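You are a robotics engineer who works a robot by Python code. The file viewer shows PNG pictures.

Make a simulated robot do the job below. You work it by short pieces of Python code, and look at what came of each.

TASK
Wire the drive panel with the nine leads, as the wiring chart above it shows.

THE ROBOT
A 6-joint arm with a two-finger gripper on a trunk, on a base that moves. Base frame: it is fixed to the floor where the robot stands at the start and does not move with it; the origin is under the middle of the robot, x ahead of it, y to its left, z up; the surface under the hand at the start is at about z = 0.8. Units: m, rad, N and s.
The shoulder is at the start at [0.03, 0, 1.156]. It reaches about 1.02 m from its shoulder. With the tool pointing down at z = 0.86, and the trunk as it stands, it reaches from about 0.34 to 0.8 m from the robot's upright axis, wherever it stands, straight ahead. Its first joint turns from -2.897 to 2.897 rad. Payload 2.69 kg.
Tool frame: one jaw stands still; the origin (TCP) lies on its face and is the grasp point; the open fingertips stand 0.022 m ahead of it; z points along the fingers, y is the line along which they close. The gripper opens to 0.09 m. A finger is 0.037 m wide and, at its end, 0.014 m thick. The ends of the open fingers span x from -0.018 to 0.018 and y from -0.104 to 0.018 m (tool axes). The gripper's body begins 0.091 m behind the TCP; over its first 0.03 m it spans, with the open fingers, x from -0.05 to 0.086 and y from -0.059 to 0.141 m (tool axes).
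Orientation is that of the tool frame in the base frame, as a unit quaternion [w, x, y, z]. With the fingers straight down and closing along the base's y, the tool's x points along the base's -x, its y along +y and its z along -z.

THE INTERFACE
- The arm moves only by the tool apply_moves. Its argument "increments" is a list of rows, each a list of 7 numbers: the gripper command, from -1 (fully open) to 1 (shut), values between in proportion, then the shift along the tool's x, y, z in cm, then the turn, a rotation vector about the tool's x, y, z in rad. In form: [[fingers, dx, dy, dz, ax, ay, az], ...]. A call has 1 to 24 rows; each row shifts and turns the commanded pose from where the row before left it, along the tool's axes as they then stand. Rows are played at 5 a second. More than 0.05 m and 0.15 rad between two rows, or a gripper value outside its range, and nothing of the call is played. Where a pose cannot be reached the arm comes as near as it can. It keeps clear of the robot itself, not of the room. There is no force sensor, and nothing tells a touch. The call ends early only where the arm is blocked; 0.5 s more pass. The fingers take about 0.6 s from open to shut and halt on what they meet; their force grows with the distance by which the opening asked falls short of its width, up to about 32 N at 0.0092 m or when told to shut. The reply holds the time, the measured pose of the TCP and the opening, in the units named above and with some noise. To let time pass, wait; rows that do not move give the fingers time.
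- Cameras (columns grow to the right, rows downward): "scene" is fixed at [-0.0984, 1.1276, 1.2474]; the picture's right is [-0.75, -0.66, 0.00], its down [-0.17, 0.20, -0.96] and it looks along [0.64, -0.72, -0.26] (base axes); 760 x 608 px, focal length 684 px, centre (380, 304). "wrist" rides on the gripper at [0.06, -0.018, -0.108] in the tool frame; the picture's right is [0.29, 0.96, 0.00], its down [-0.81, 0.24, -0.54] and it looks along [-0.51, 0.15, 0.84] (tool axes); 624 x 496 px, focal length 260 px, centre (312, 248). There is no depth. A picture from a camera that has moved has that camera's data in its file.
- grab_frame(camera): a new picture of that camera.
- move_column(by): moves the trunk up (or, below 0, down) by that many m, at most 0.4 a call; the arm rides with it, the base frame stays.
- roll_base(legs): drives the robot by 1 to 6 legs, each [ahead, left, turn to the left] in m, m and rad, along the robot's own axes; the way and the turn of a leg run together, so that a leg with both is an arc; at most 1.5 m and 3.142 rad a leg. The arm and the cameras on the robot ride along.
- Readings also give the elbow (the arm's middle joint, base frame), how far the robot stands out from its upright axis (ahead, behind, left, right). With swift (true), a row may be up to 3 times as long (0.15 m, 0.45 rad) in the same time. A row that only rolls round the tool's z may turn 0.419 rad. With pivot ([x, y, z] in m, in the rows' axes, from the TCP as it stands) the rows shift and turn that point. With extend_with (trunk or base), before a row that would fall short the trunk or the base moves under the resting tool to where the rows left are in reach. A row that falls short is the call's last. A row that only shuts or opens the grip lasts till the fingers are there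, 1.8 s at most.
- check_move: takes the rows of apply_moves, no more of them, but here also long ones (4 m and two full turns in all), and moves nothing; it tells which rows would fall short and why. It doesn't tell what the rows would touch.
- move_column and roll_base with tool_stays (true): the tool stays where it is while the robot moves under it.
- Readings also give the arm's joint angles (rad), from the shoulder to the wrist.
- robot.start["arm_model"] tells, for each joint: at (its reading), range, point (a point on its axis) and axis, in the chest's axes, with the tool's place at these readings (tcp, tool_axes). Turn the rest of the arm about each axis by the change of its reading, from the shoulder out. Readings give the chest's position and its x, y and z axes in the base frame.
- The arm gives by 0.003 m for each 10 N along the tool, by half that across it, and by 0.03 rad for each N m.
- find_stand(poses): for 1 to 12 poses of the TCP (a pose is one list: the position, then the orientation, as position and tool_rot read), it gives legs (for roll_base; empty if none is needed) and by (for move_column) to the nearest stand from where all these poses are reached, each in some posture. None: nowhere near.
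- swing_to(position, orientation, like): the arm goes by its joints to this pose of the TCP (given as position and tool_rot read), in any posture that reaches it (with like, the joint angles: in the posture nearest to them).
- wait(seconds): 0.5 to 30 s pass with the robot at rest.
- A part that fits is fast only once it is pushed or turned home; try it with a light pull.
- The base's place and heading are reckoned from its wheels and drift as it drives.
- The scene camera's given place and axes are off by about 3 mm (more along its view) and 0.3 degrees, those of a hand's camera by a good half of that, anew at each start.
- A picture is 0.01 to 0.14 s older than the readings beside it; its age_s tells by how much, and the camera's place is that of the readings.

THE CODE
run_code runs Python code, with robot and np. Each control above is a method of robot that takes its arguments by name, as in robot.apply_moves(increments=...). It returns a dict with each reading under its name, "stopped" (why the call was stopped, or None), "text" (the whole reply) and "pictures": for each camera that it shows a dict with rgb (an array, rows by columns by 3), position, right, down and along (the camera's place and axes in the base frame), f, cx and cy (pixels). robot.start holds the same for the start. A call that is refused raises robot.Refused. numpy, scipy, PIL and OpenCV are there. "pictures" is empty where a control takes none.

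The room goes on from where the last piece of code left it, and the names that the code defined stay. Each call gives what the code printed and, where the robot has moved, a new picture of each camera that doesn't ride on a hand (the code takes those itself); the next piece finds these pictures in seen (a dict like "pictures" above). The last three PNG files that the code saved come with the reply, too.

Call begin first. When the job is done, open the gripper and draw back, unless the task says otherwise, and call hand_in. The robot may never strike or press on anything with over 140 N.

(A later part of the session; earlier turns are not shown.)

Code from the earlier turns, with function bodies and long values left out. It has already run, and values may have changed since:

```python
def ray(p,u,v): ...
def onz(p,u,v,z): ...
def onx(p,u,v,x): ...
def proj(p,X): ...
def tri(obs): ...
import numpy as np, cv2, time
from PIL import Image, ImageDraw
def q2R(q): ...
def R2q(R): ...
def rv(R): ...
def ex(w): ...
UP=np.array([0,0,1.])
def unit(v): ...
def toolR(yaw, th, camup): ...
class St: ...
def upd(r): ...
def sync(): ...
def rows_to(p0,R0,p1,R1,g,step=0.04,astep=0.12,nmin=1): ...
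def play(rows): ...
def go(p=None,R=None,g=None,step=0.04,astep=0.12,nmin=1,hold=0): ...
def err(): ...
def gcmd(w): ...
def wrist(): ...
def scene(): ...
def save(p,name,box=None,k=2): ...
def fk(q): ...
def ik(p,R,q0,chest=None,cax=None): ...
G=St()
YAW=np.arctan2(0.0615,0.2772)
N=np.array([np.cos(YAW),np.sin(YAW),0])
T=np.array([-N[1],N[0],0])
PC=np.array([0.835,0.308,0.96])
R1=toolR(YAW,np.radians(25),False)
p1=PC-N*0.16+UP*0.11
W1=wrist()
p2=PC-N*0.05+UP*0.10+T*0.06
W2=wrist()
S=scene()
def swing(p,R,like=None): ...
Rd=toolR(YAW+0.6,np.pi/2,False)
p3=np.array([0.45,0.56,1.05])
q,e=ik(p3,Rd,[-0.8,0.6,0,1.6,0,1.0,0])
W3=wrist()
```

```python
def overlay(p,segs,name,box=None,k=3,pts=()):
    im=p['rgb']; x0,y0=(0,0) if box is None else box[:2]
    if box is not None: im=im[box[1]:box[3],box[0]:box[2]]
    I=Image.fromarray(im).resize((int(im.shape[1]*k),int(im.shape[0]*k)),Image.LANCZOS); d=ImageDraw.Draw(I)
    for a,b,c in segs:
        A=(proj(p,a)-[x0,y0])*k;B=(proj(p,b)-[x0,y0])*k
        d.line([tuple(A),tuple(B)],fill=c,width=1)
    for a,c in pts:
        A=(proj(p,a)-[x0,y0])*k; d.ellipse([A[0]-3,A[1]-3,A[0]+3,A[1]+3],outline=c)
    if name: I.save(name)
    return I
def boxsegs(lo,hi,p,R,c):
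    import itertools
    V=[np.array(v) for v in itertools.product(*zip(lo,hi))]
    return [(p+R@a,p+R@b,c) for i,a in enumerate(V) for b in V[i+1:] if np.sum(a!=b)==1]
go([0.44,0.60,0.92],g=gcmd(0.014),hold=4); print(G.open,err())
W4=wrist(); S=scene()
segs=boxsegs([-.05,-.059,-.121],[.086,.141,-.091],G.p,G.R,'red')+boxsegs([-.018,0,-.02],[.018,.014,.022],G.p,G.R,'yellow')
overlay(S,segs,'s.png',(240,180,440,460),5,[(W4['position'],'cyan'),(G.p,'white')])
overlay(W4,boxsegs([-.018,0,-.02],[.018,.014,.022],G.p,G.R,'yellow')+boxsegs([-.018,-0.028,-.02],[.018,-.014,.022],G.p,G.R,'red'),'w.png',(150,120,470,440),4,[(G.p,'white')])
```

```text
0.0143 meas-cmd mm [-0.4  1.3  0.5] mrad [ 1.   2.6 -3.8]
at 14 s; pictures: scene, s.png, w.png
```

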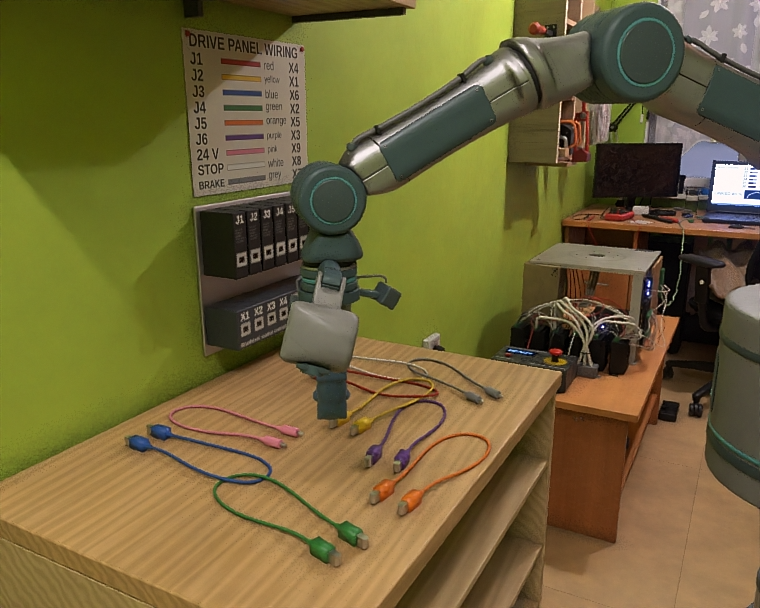

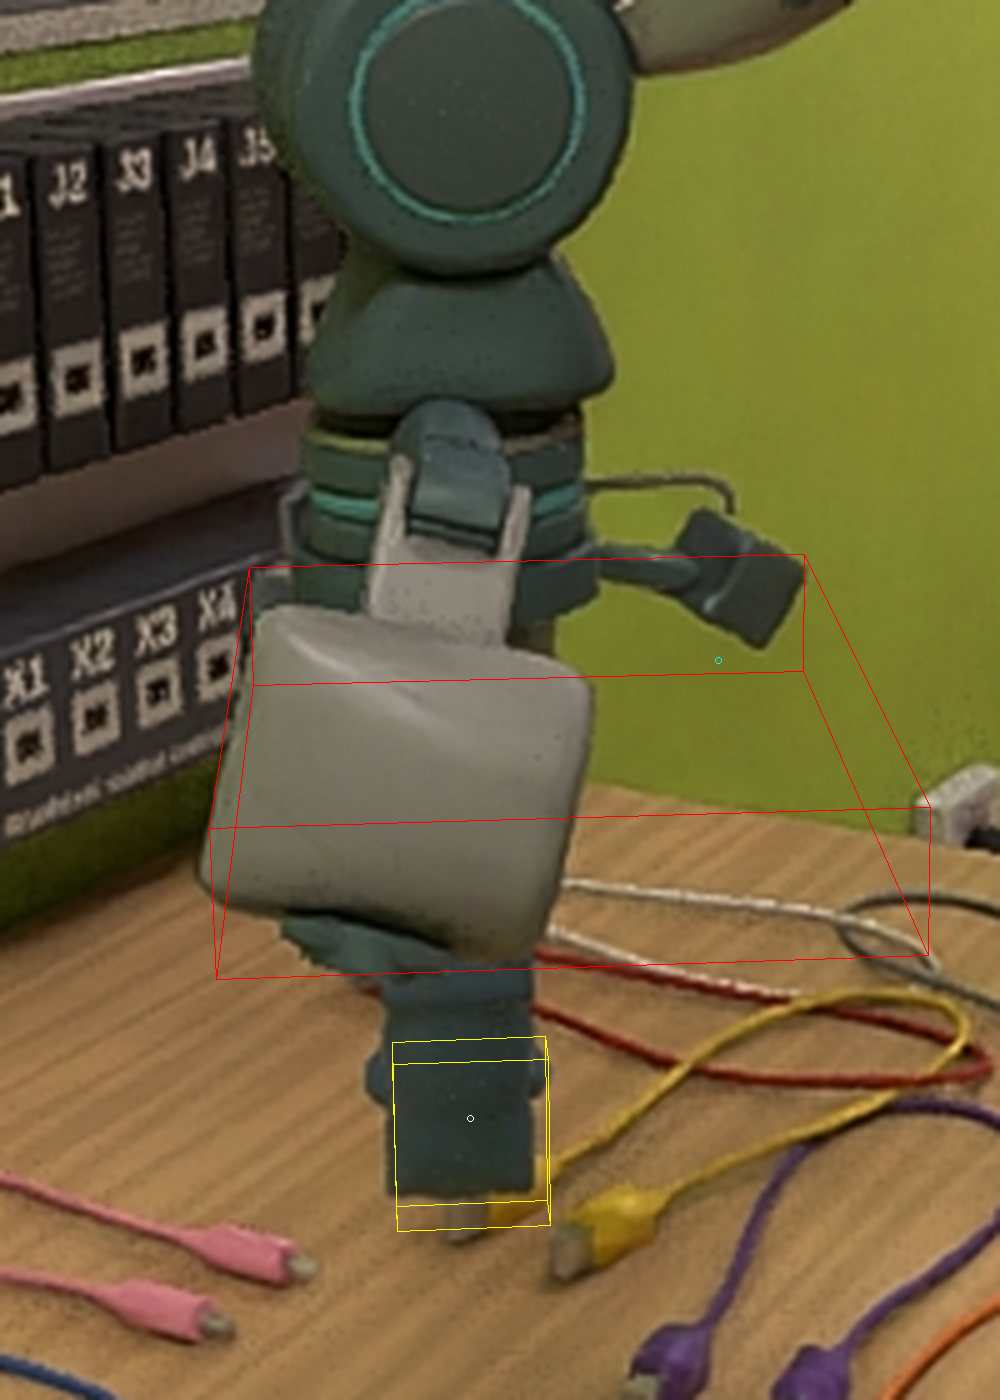

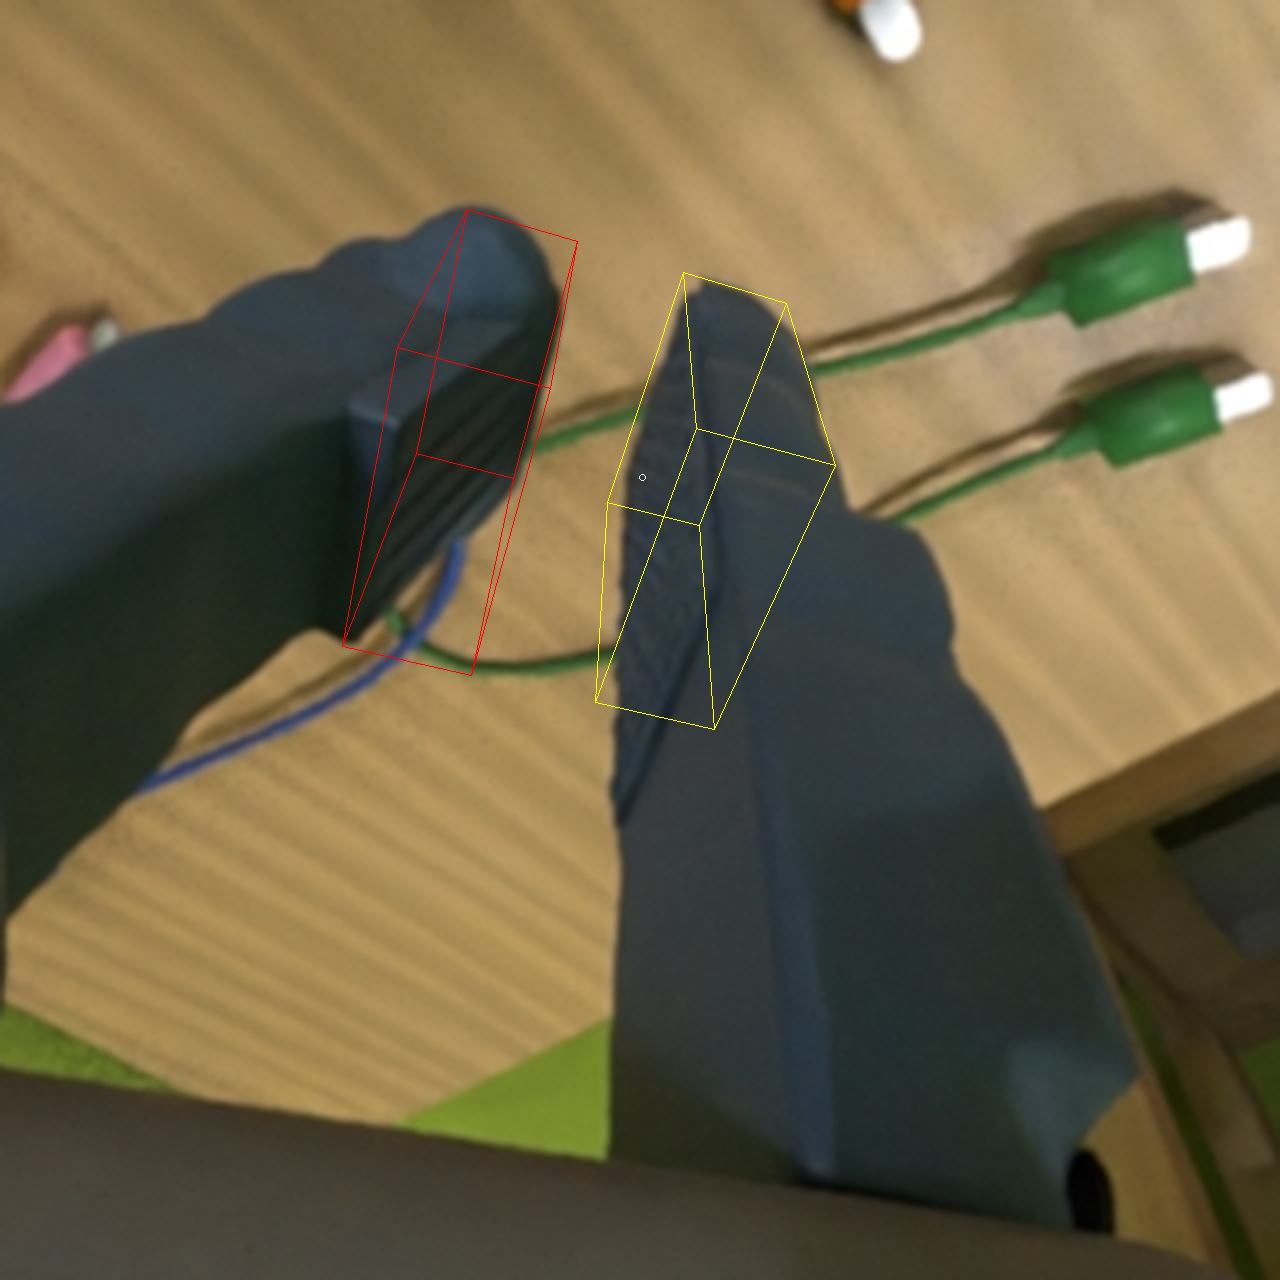

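```python
go([0.40,0.55,1.15],g=-1)
Rl=toolR(1.5,np.pi/2,False)
go([0.08,0.60,1.20],Rl); print(G.r['text'])
W=wrist(); save(W,'w.png',None,2)
```

```text
clock: 18.0
position: [0.0795, 0.601, 1.2011]
tool_rot: [0.001, -0.683, 0.731, -0.002]
opening: 0.0899
joint angles: [-1.491, 0.492, 0.0, 1.33, -0.005, 1.318, -0.01]
elbow: [0.0481, 0.2259, 1.4935]
joints allow a turn about the tool's z of: [2.967, -2.967]
trunk travel left (down, up): [-0.225, 0.315]
robot x, y, heading: [-0.0018, -0.0013, -0.004]
stands out: [0.27, 0.27, 0.672, 0.27]
chest position: [0.0014, 0.0039, 1.1557]
chest axes: [[1.0, -0.0001, -0.0008], [0.0001, 1.0, -0.0029], [0.0008, 0.0029, 1.0]]
at 18 s; pictures: scene, w.png
```

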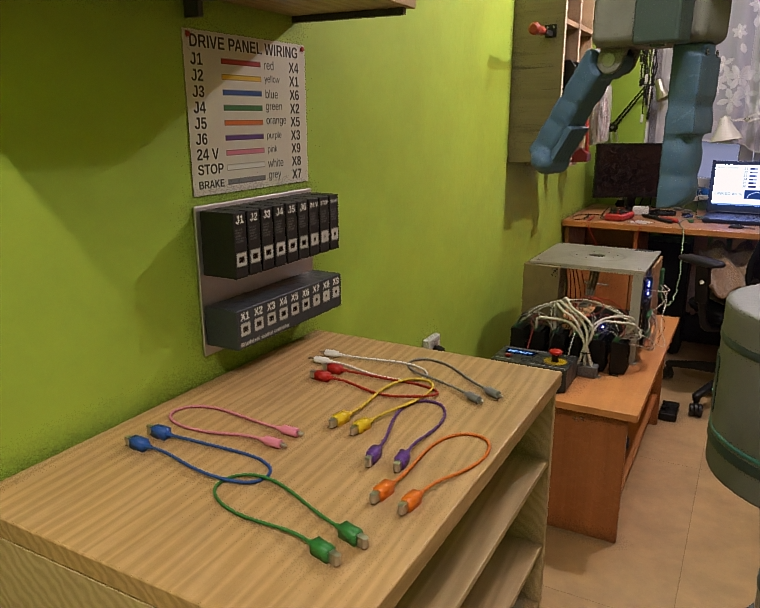

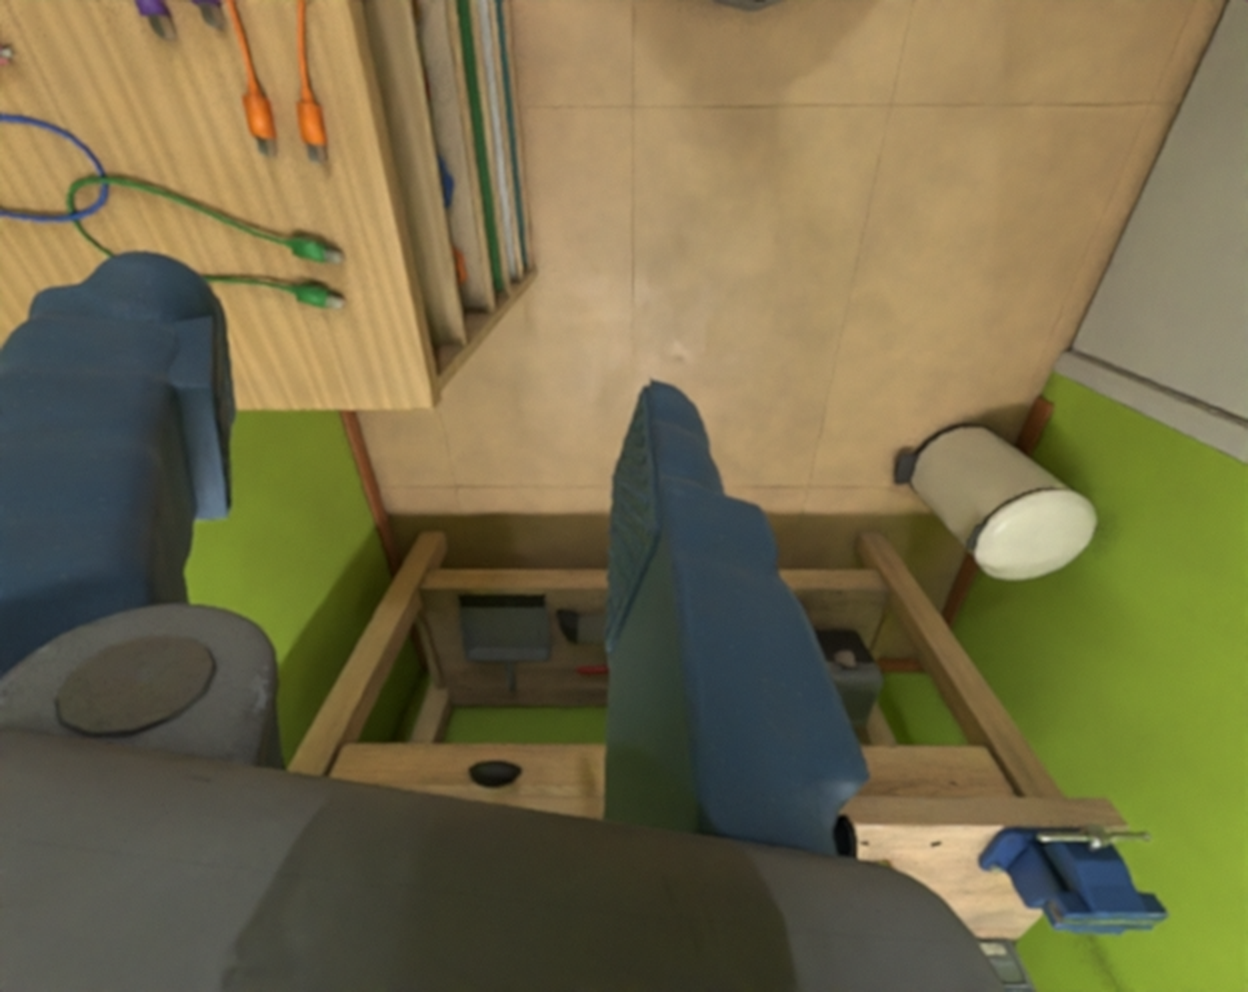

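```python
go([0.35,0.35,1.20],toolR(0.8,np.pi/2,False))
r=upd(robot.roll_base(legs=[[-0.02,0.30,0.0],[0,0,0.222]])); sync(); print(r['text'])
S=scene()
Rs=np.stack([-S['along'],np.cross(S['down'],-S['along']),S['down']],1)
u,s_,vt=np.linalg.svd(Rs); Rs=u@vt
ps=S['position']+0.36*S['along']+0.03*S['down']
for q0 in ([-1,0.6,0,1.3,0,1.2,2.5],[-1,0.6,0,1.3,0,1.2,-2.5]): print(ik(ps,Rs,q0))
Rs2=Rs@ex([0,0,np.pi]); print(ik(ps,Rs2,[-1,0.6,0,1.3,0,1.2,0]))
```

```text
clock: 23.4
position: [0.2452, 0.721, 1.2016]
tool_rot: [-0.002, -0.489, 0.872, -0.001]
opening: 0.0899
joint angles: [-0.831, 0.183, 0.0, 1.782, -0.002, 1.18, 0.031]
elbow: [0.0648, 0.4058, 1.5482]
trunk travel left (down, up): [-0.225, 0.315]
robot x, y, heading: [-0.0204, 0.3011, 0.219]
stands out: [0.44, 0.27, 0.498, 0.27]
chest position: [-0.0171, 0.3034, 1.1558]
chest axes: [[0.9754, 0.2204, -0.0019], [-0.2204, 0.9754, -0.0014], [0.0015, 0.0018, 1.0]]
(array([-1.0511,  0.4151,  0.    ,  1.6943,  0.289 ,  0.9113,  1.956 ]), np.float64(1.1529587236235189e-14))
(array([-1.2153,  0.3007,  0.    ,  2.1951, -0.9244,  0.0794, -3.002 ]), np.float64(0.16593595597772845))
(array([-1.0511,  0.4151,  0.    ,  1.6941,  0.289 ,  0.9114, -1.1856]), np.float64(2.4058911069058264e-08))
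at 23 s; pictures: scene
```

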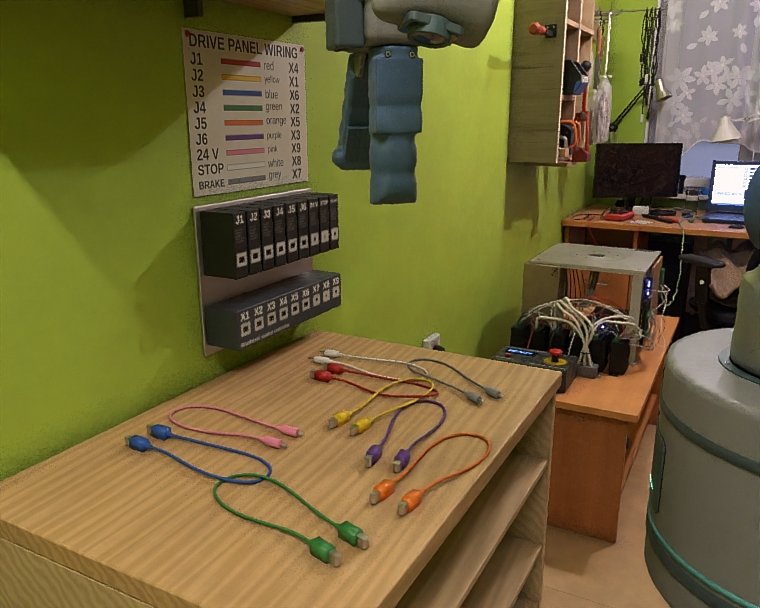

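```python
ps=S['position']+0.30*S['along']+0.03*S['down']
go(ps,Rs2); print(G.r['text'],err())
ims=[]
for w in (0.03,0.014,0.0):
    go(g=gcmd(w),hold=4); S=scene(); print(G.open)
    segs=[(G.p+G.R@[0,y,-0.1],G.p+G.R@[0,y,0.03],'yellow' if y==0 else 'gray') for y in (-0.04,-0.02,0,0.02)]+[(G.p+G.R@[0,-0.05,z],G.p+G.R@[0,0.03,z],'yellow' if z==0 else 'gray') for z in (-0.08,-0.06,-0.04,-0.02,0,0.02)]
    S['rgb']=np.clip(255*(S['rgb']/255.)**0.7,0,255).astype(np.uint8)
    ims.append(overlay(S,segs,None,(240,130,500,450),2.4))
I=Image.new('RGB',(sum(i.width for i in ims),ims[0].height))
for k,i in enumerate(ims): I.paste(i,(k*i.width,0))
I.save('s.png')
```

```text
clock: 26.3
position: [0.0891, 0.915, 1.1387]
tool_rot: [-0.055, 0.904, -0.406, -0.121]
opening: 0.0899
joint angles: [-1.14, 0.464, 0.0, 1.564, 0.26, 0.967, -1.07]
elbow: [0.0559, 0.5189, 1.497]
joints allow a turn about the tool's z of: [4.014, -1.92]
trunk travel left (down, up): [-0.225, 0.315]
robot x, y, heading: [-0.0204, 0.3011, 0.219]
stands out: [0.342, 0.27, 0.643, 0.27]
chest position: [-0.018, 0.3037, 1.1559]
chest axes: [[0.9756, 0.2195, -0.0015], [-0.2195, 0.9756, -0.0024], [0.001, 0.0027, 1.0]] meas-cmd mm [ 1.  -1.7 -0.9] mrad [ 1.3 -0.5  2.2]
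0.0296
0.0136
0.0001
at 31 s; pictures: scene, s.png
```

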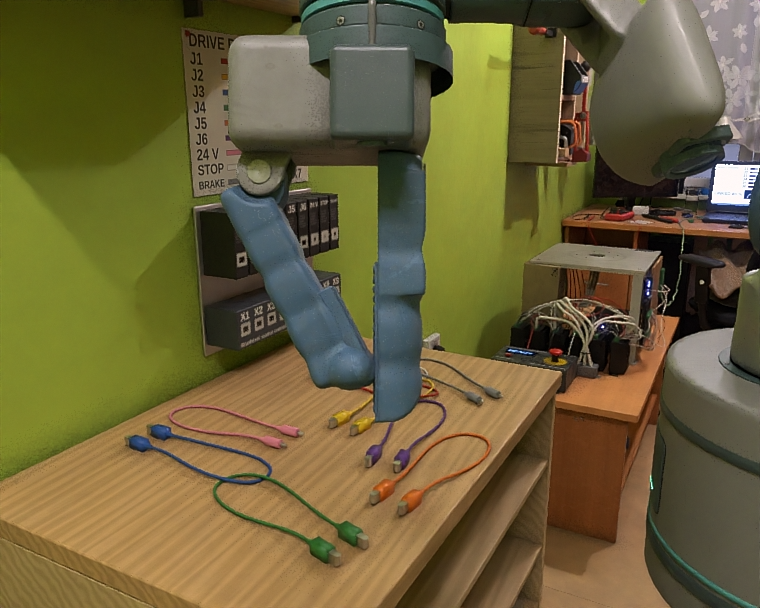

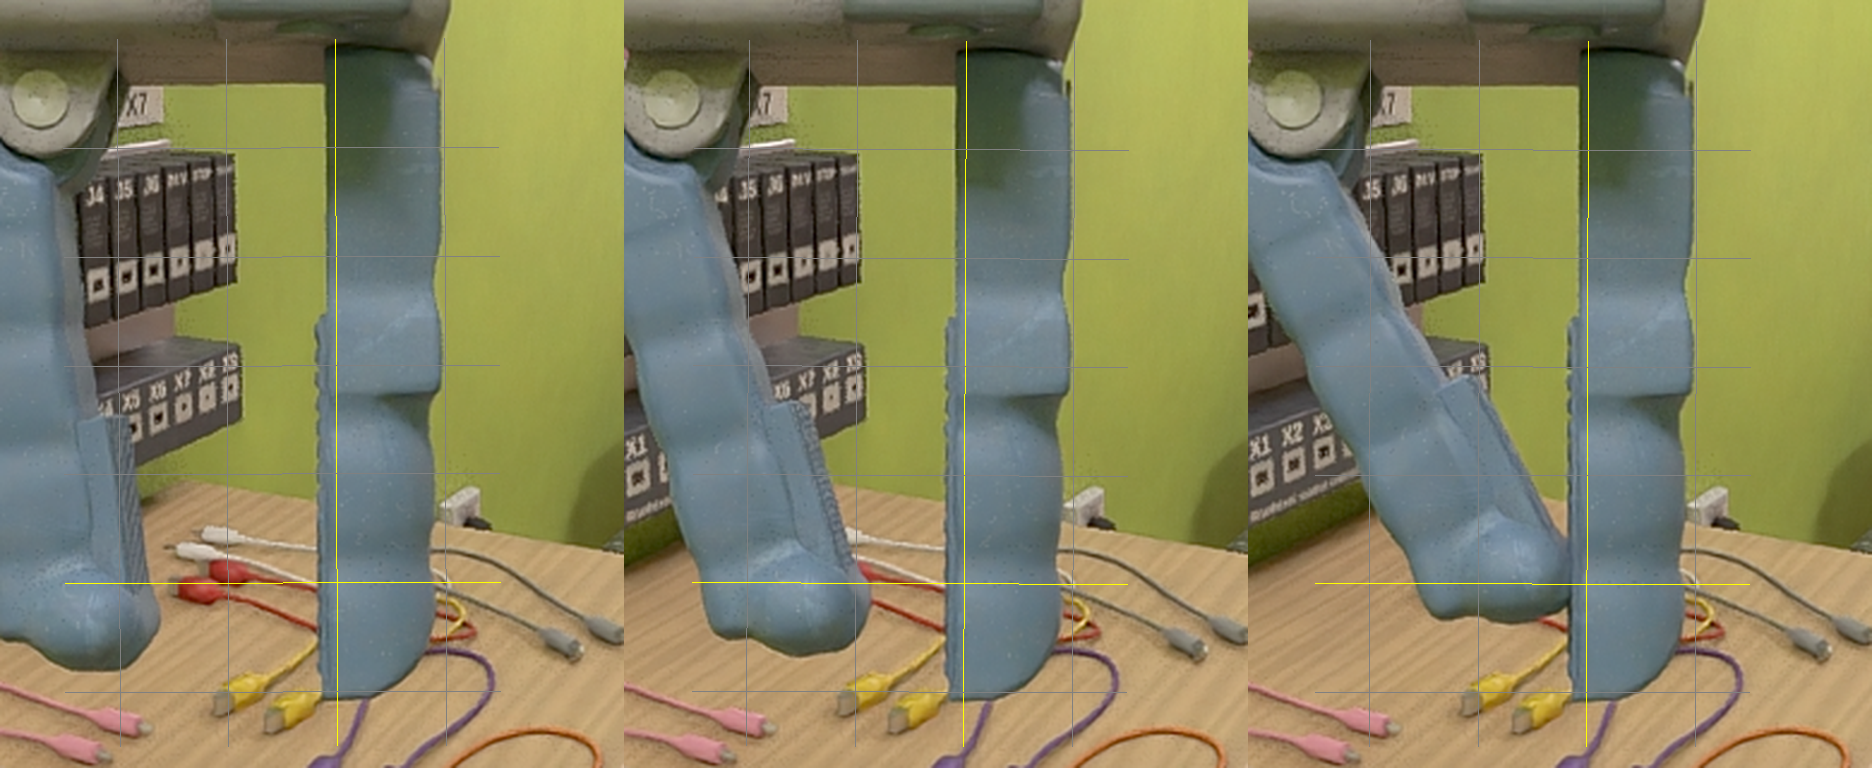

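```python
def bright(S,gm=0.7):
    S=dict(S); S['rgb']=np.clip(255*(S['rgb']/255.)**gm,0,255).astype(np.uint8); return S
def hcat(ims,name):
    I=Image.new('RGB',(sum(i.width for i in ims),max(i.height for i in ims))); x=0
    for i in ims: I.paste(i,(x,0)); x+=i.width
    if name: I.save(name)
    return I
def vcat(ims,name):
    I=Image.new('RGB',(max(i.width for i in ims),sum(i.height for i in ims))); y=0
    for i in ims: I.paste(i,(0,y)); y+=i.height
    if name: I.save(name)
    return I
ims=[];GV=[]
for a,w in ((np.pi/2,0.014),(np.pi*0.75,0.04),(np.pi,0.014)):
    go(ps,Rs2@ex([0,0,a]),g=gcmd(w),hold=3); S=scene(); print(G.open,G.q); GV.append((S,G.p,G.R,G.open))
    segs=[(G.p+G.R@[x,0,-0.06],G.p+G.R@[x,0,0.03],'yellow' if x==0 else 'gray') for x in (-0.02,0,0.02)]+[(G.p+G.R@[-0.03,0,z],G.p+G.R@[0.03,0,z],'yellow' if z==0 else 'gray') for z in (-0.02,0,0.02)]
    ims.append(overlay(bright(S),segs,None,(280,230,480,450),3.2))
hcat(ims,'s.png')
```

```text
0.0138 [-1.141  0.466  0.     1.562  0.253  0.967  0.513]
0.0397 [-1.141  0.464  0.     1.567  0.257  0.963  1.29 ]
0.0139 [-1.14   0.466  0.     1.562  0.26   0.967  2.077]
at 39 s; pictures: scene, s.png
```

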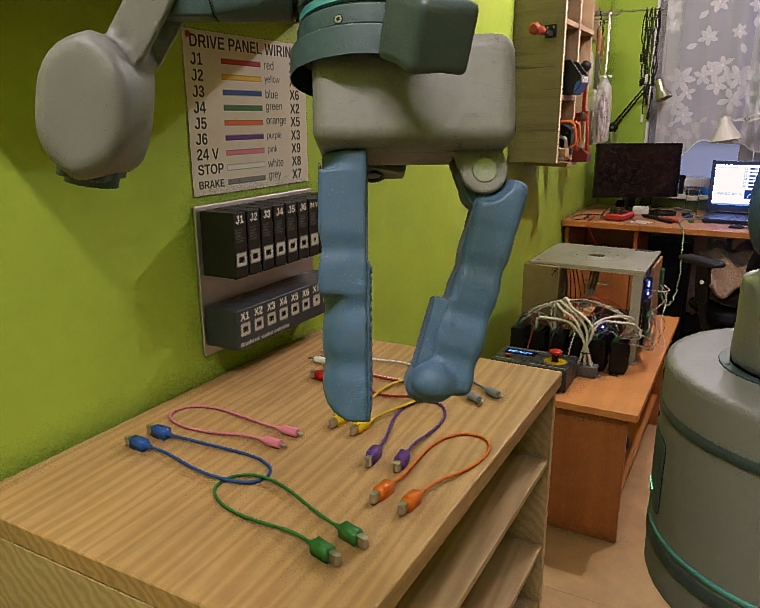

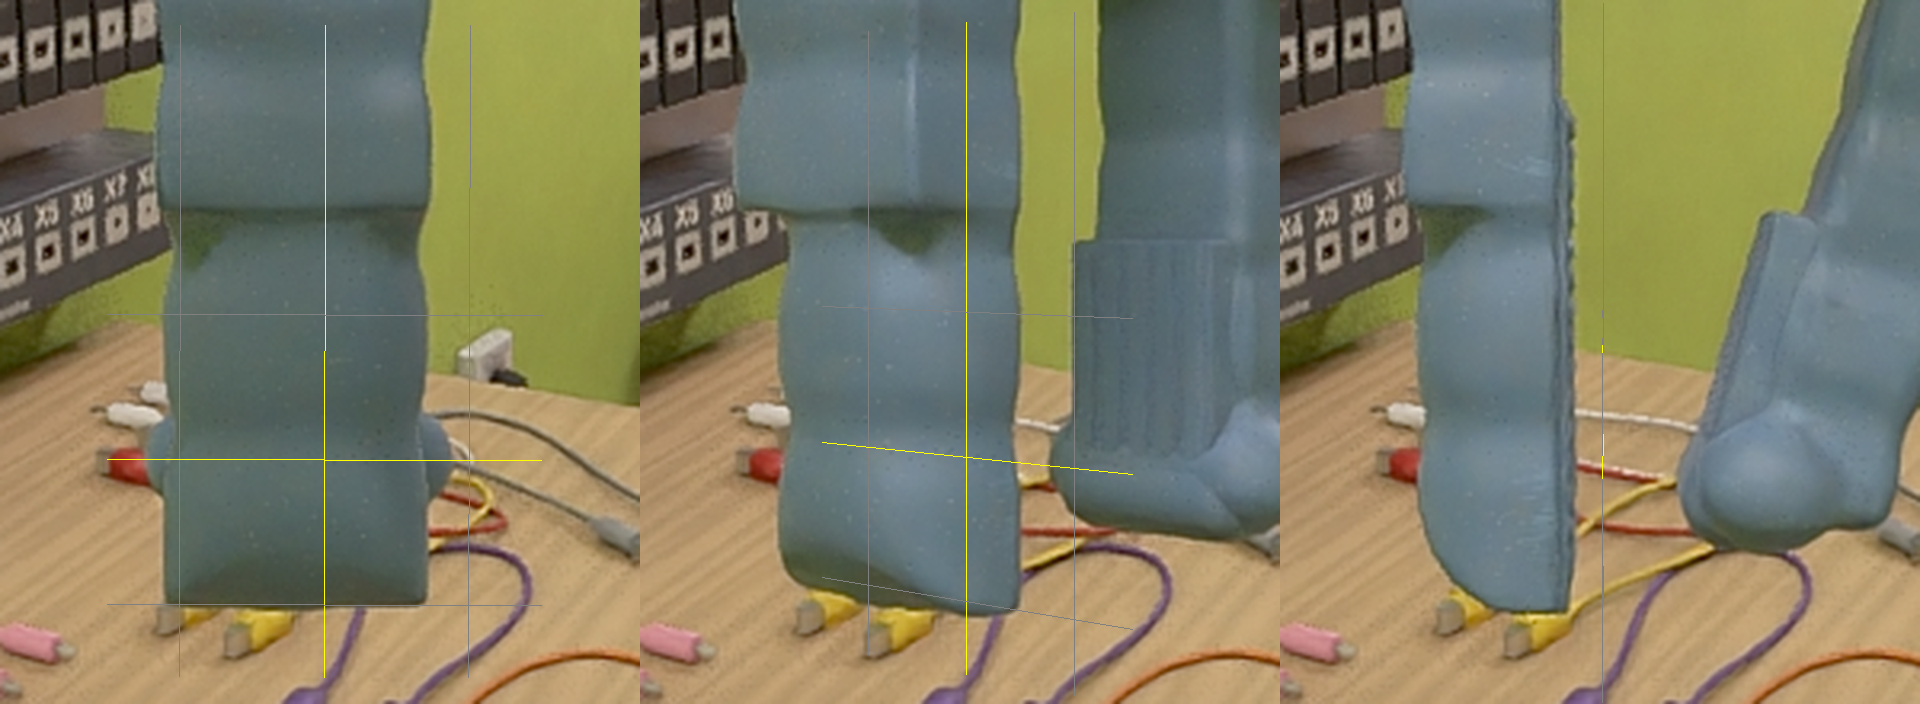

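```python
go([0.40,0.55,1.15],toolR(0.8,np.pi/2,False),g=-1)
def insR(th,opt='A',yup=True):
    # closing direction vertical; plug axis N; option A: tip toward tool +x
    y=UP if yup else -UP
    s=1 if opt=='A' else -1
    x0=np.cross(y,N)
    z=np.cos(th)*N-s*np.sin(th)*x0
    return np.stack([np.cross(y,z),y,z],1)
RA=insR(np.radians(45))
pa=PC-N*0.12+UP*0.02
for q0 in ([-0.3,0.6,0,1.8,1,1,0],[-0.3,0.6,0,1.8,-1,1,0],[-0.3,0.6,0,1.8,1,-1,0],[-0.3,0.6,0,1.8,-1,-1,0],[-0.3,0.6,0,1.8,2,1,-2],[-0.3,0.6,0,1.8,-2,1,2]): print(ik(pa,RA,q0))
P=[]
for i in range(6):
    upd(robot.wait(seconds=0.5)); P.append(np.r_[G.p-G.cp,rv(G.R@G.cR.T)]*1000)
print(np.array(P).round(1))
P=[]
for i in range(6):
    w=wrist(); P.append(np.r_[w['position'],w['along']])
print(np.array(P))
P=[]
for i in range(8):
    go(G.cp+[0.001,0,0] if i<4 else G.cp-[0.001,0,0]); P.append(np.r_[G.p-G.cp,rv(G.R@G.cR.T)]*1000)
print(np.array(P).round(1))
```

```text
(array([ 0.0211,  1.043 ,  0.    ,  1.8031,  0.7896, -1.3597,  1.3621]), np.float64(8.941907735023407e-12))
(array([ 0.021 ,  1.043 ,  0.    ,  1.8034, -2.3519,  1.3598, -1.7794]), np.float64(1.0705622970860903e-13))
(array([ 0.0211,  1.043 ,  0.    ,  1.8031,  0.7896, -1.3597,  1.3621]), np.float64(4.625340072378969e-14))
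(array([ 0.0211,  1.043 ,  0.    ,  1.8031,  0.7896, -1.3597,  1.3621]), np.float64(1.8896188539028346e-09))
(array([ 0.4576,  0.9791,  0.    ,  1.9683,  2.8623,  1.3524, -1.5082]), np.float64(0.1971425649411204))
(array([ 0.0715,  0.9269,  0.    ,  1.2544, -1.2603,  0.6984,  3.002 ]), np.float64(0.2502005070265212))
[[ 1.4 -2.3 -0.5 -2.3  5.5  1.1]
 [ 1.4 -2.2 -0.5 -2.3  5.5  1.1]
 [ 1.3 -2.2 -0.5 -2.3  5.5  1.1]
 [ 1.3 -2.2 -0.5 -2.3  5.5  1.1]
 [ 1.3 -2.2 -0.5 -2.3  5.5  1.1]
 [ 1.3 -2.2 -0.5 -2.3  5.5  1.1]]
[[ 0.3735  0.4917  1.2569  0.242   0.4741 -0.8466]
 [ 0.3735  0.4917  1.2569  0.242   0.4741 -0.8466]
 [ 0.3735  0.4917  1.2569  0.242   0.4741 -0.8466]
 [ 0.3735  0.4917  1.2569  0.242   0.4741 -0.8466]
 [ 0.3735  0.4917  1.2569  0.242   0.4741 -0.8466]
 [ 0.3735  0.4917  1.2569  0.242   0.4741 -0.8466]]
[[ 0.6 -1.9 -0.8 -2.3  5.5  1.1]
 [ 1.4 -2.4 -0.3 -2.3  5.5  1.1]
 [ 1.2 -2.3  0.4 -2.3  5.5  1.1]
 [-0.3  0.   0.2 -2.3  5.5 -0.7]
 [ 0.3 -0.3 -0.2 -1.6  3.7  1.1]
 [ 0.9 -1.3 -1.  -3.4  2.9 -0.7]
 [ 1.4 -1.6 -1.3 -1.6  3.7  1.1]
 [ 1.  -1.2  0.4 -2.3  5.5 -0.7]]
at 50 s; pictures: scene
```

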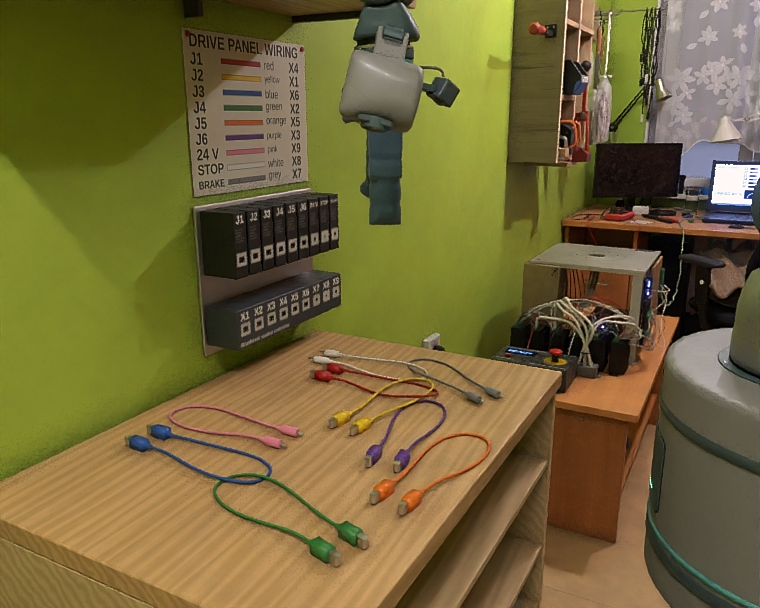

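```python
def simpath(wps,q0=None,verbose=True):
    q=G.q.copy() if q0 is None else np.array(q0); p0,R0=G.cp,G.cR
    if q0 is not None: p0,R0=wps[0]
    worst=0;dq=0
    for p1,R1 in wps:
        w=rv(R0.T@R1); n=int(max(1,np.linalg.norm(w)/0.15,np.linalg.norm(np.array(p1)-p0)/0.05))
        for i in range(1,n+1):
            qn,e=ik(p0+(np.array(p1)-p0)*i/n,R0@ex(w*i/n),q); worst=max(worst,e); dq=max(dq,np.abs(qn-q).max()); q=qn
        if verbose: print(q.round(2),'err %.4f dq %.2f'%(worst,dq))
        p0,R0=np.array(p1),R1
    return q,worst,dq
def PP(n,t,z): return np.array([PC[0],PC[1],0])+n*N+t*T+z*UP
views=[(PP(-0.25,0.0,1.05),toolR(YAW,np.radians(70),False)),
(PP(-0.10,0.10,1.00),toolR(YAW,np.radians(60),False)),
(PP(-0.10,-0.06,1.00),toolR(YAW,np.radians(60),False)),
(PP(-0.16,0.0,1.00),toolR(YAW-0.6,np.radians(55),False)@ex([0,0,-0.6])),
(PP(-0.15,0.0,1.00),insR(np.radians(35))),
(PP(-0.07,0.0,0.97),insR(np.radians(20))),
(PP(-0.07,-0.10,0.97),insR(np.radians(20))),
(PP(-0.06,-0.12,0.93),insR(np.radians(45))),
(PP(-0.06,0.0,0.93),insR(np.radians(45))),
(PP(-0.06,0.0,1.03),insR(np.radians(45)))]
simpath(views)
```

```text
[ 0.36  0.44  0.    1.9   0.26  0.49 -0.57] err 0.0000 dq 0.11
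[ 0.13  0.71  0.    1.63  0.23  0.29 -0.34] err 0.0000 dq 0.11
[ 0.39  0.8   0.    1.46  0.46  0.44 -0.76] err 0.0000 dq 0.18
[ 0.19  0.64  0.    1.81 -1.1   0.26  0.83] err 0.0000 dq 1.07
[ 0.18  0.67  0.    1.6  -1.3   0.33  3.  ] err 0.2529 dq 1.07
[ 0.24  0.9   0.    1.34 -1.39  0.03  3.  ] err 0.2529 dq 1.07
[ 0.37  1.1   0.    1.68 -0.02 -1.21  1.58] err 0.2529 dq 1.47
[ 0.22  1.24  0.    1.46  0.61 -1.2   1.32] err 0.2529 dq 1.47
[ 0.02  1.22  0.    1.52  0.81 -1.29  1.28] err 0.2529 dq 1.47
[ 0.02  1.01  0.    1.64  0.83 -1.22  1.21] err 0.2529 dq 1.47
at 50 s; pictures: none, as the robot has not moved
```

```python
CV=[]
def snap():
    w=wrist(); w['tp']=G.p.copy(); w['q']=G.q.copy(); w['cp']=G.cp.copy(); w['cR']=G.cR.copy(); w['open']=G.open; return w
for p_,R_ in views[:3]:
    go(p_,R_); CV.append(snap())
go(PP(-0.25,0,1.05),toolR(YAW,np.radians(70),False))
q,e=ik(PP(-0.22,0,1.03),insR(np.radians(35)),[0,1,0,1.8,0.8,-1.3,1.3]); print(q,e)
swing(PP(-0.22,0,1.03),insR(np.radians(35)),q); print(G.q,err())
for p_,R_ in views[4:]:
    go(p_,R_); CV.append(snap()); print(G.q,err())
ims=[Image.fromarray(w['rgb']) for w in CV]
vcat([hcat(ims[0:3],None),hcat(ims[3:6],None),hcat(ims[6:9],None)],'w.png')
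```

```text
[ 0.1079  0.8329  0.      2.2392  0.5071 -1.5109  1.5358] 1.1856779486280947e-11
[ 0.106  0.822  0.     2.25   0.508 -1.511  1.536] meas-cmd mm [ 0.3 -0.   1.4] mrad [-1.2  4.3  2.1]
[ 0.091  0.941  0.     2.018  0.532 -1.417  1.478] meas-cmd mm [-1.4 -0.2  0. ] mrad [-1.6  2.4  0.1]
[ 0.187  1.059  0.     1.794  0.178 -1.292  1.52 ] meas-cmd mm [ 0.7 -1.7 -1.4] mrad [-0.9  1.1 -6.4]
[ 0.37   1.086  0.     1.7   -0.017 -1.216  1.576] meas-cmd mm [ 0.6 -1.5 -0.1] mrad [-1.9  2.1 -1.3]
[ 0.225  1.223  0.     1.487  0.604 -1.208  1.332] meas-cmd mm [-0.5 -0.9 -0.6] mrad [2.9 6.4 4.6]
[ 0.021  1.203  0.     1.546  0.803 -1.29   1.292] meas-cmd mm [-0.2 -0.9  0.9] mrad [1.7 5.8 3.9]
[ 0.019  0.99   0.     1.658  0.831 -1.216  1.211] meas-cmd mm [ 0.6  1.  -1.1] mrad [1.  7.  6.5]
at 69 s; pictures: scene, w.png
```

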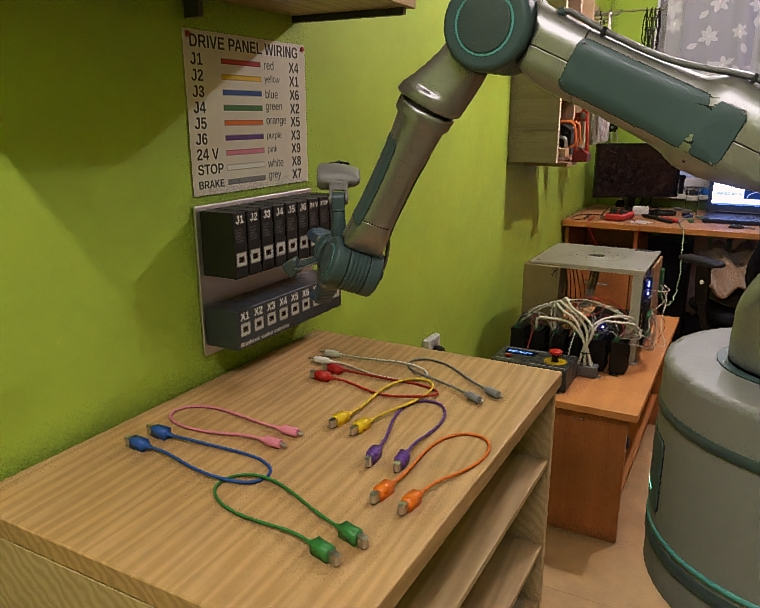

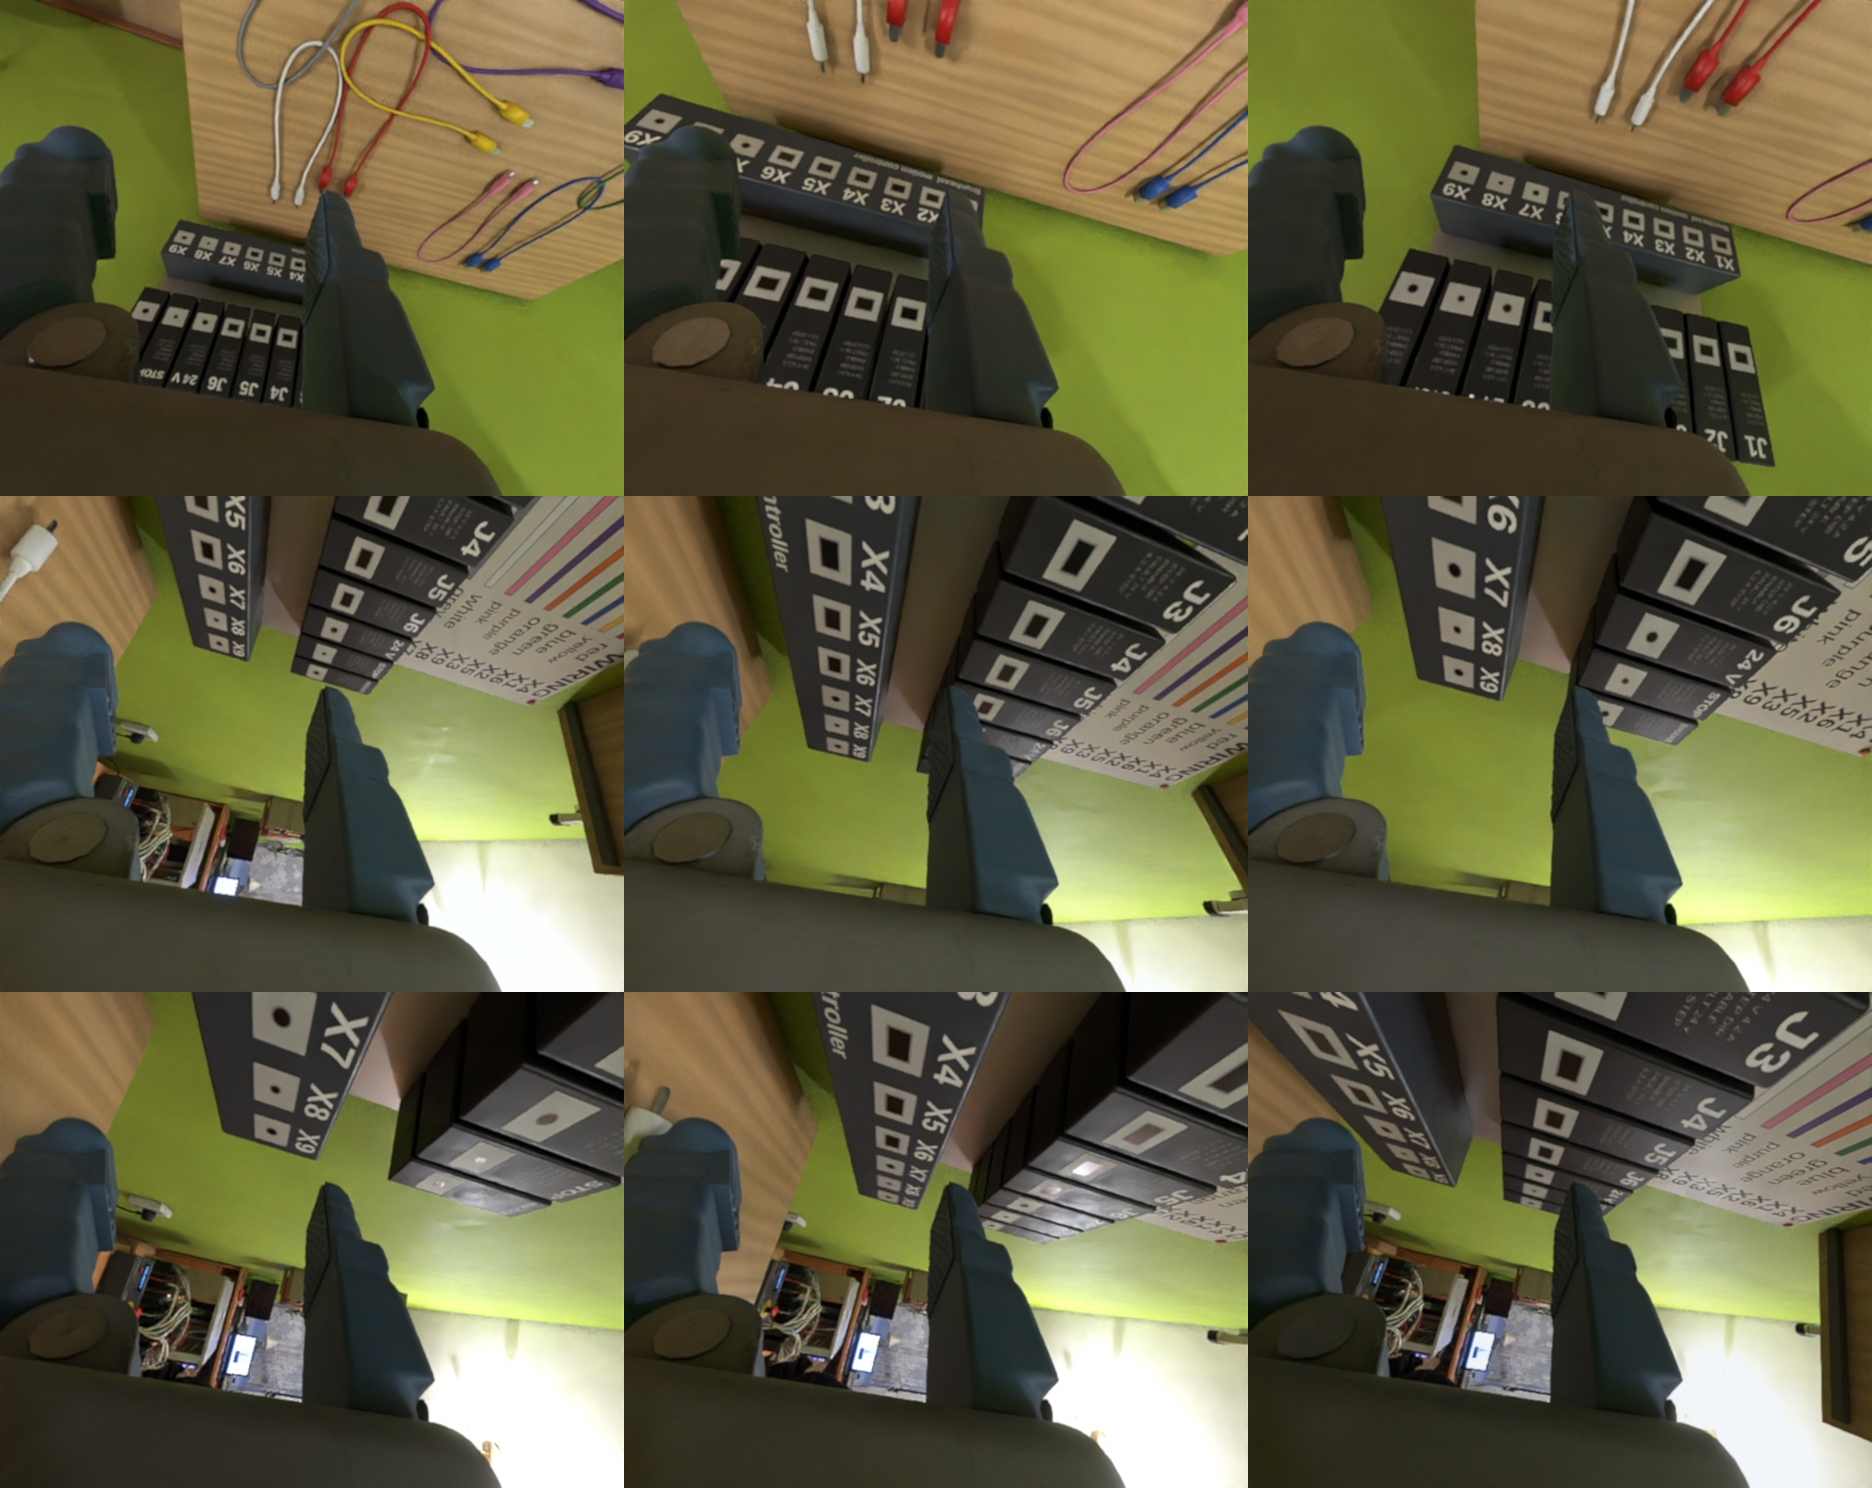

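```python
go(PP(-0.20,0.0,1.05))
def rectify(p,O,U,V,ur,vr,res):
    us=np.arange(ur[0],ur[1],res);vs=np.arange(vr[1],vr[0],-res)
    X=O+us[None,:,None]*U+vs[:,None,None]*V
    uv=proj(p,X).astype(np.float32)-0.5
    return cv2.remap(p['rgb'],uv[...,0],uv[...,1],cv2.INTER_CUBIC)
ims=[Image.fromarray(rectify(w,PP(0,0,0),-T,UP,(-0.18,0.18),(0.87,1.05),0.0005)) for w in [W1]+CV[:7]]
vcat([hcat(ims[i:i+2],None) for i in range(0,8,2)],'w.png')
Image.fromarray(rectify(W2,PP(0,0,0),-T,UP,(-0.10,0.12),(0.99,1.05),0.000125)).save('s.png')
```

```text
at 70 s; pictures: scene, w.png, s.png
```

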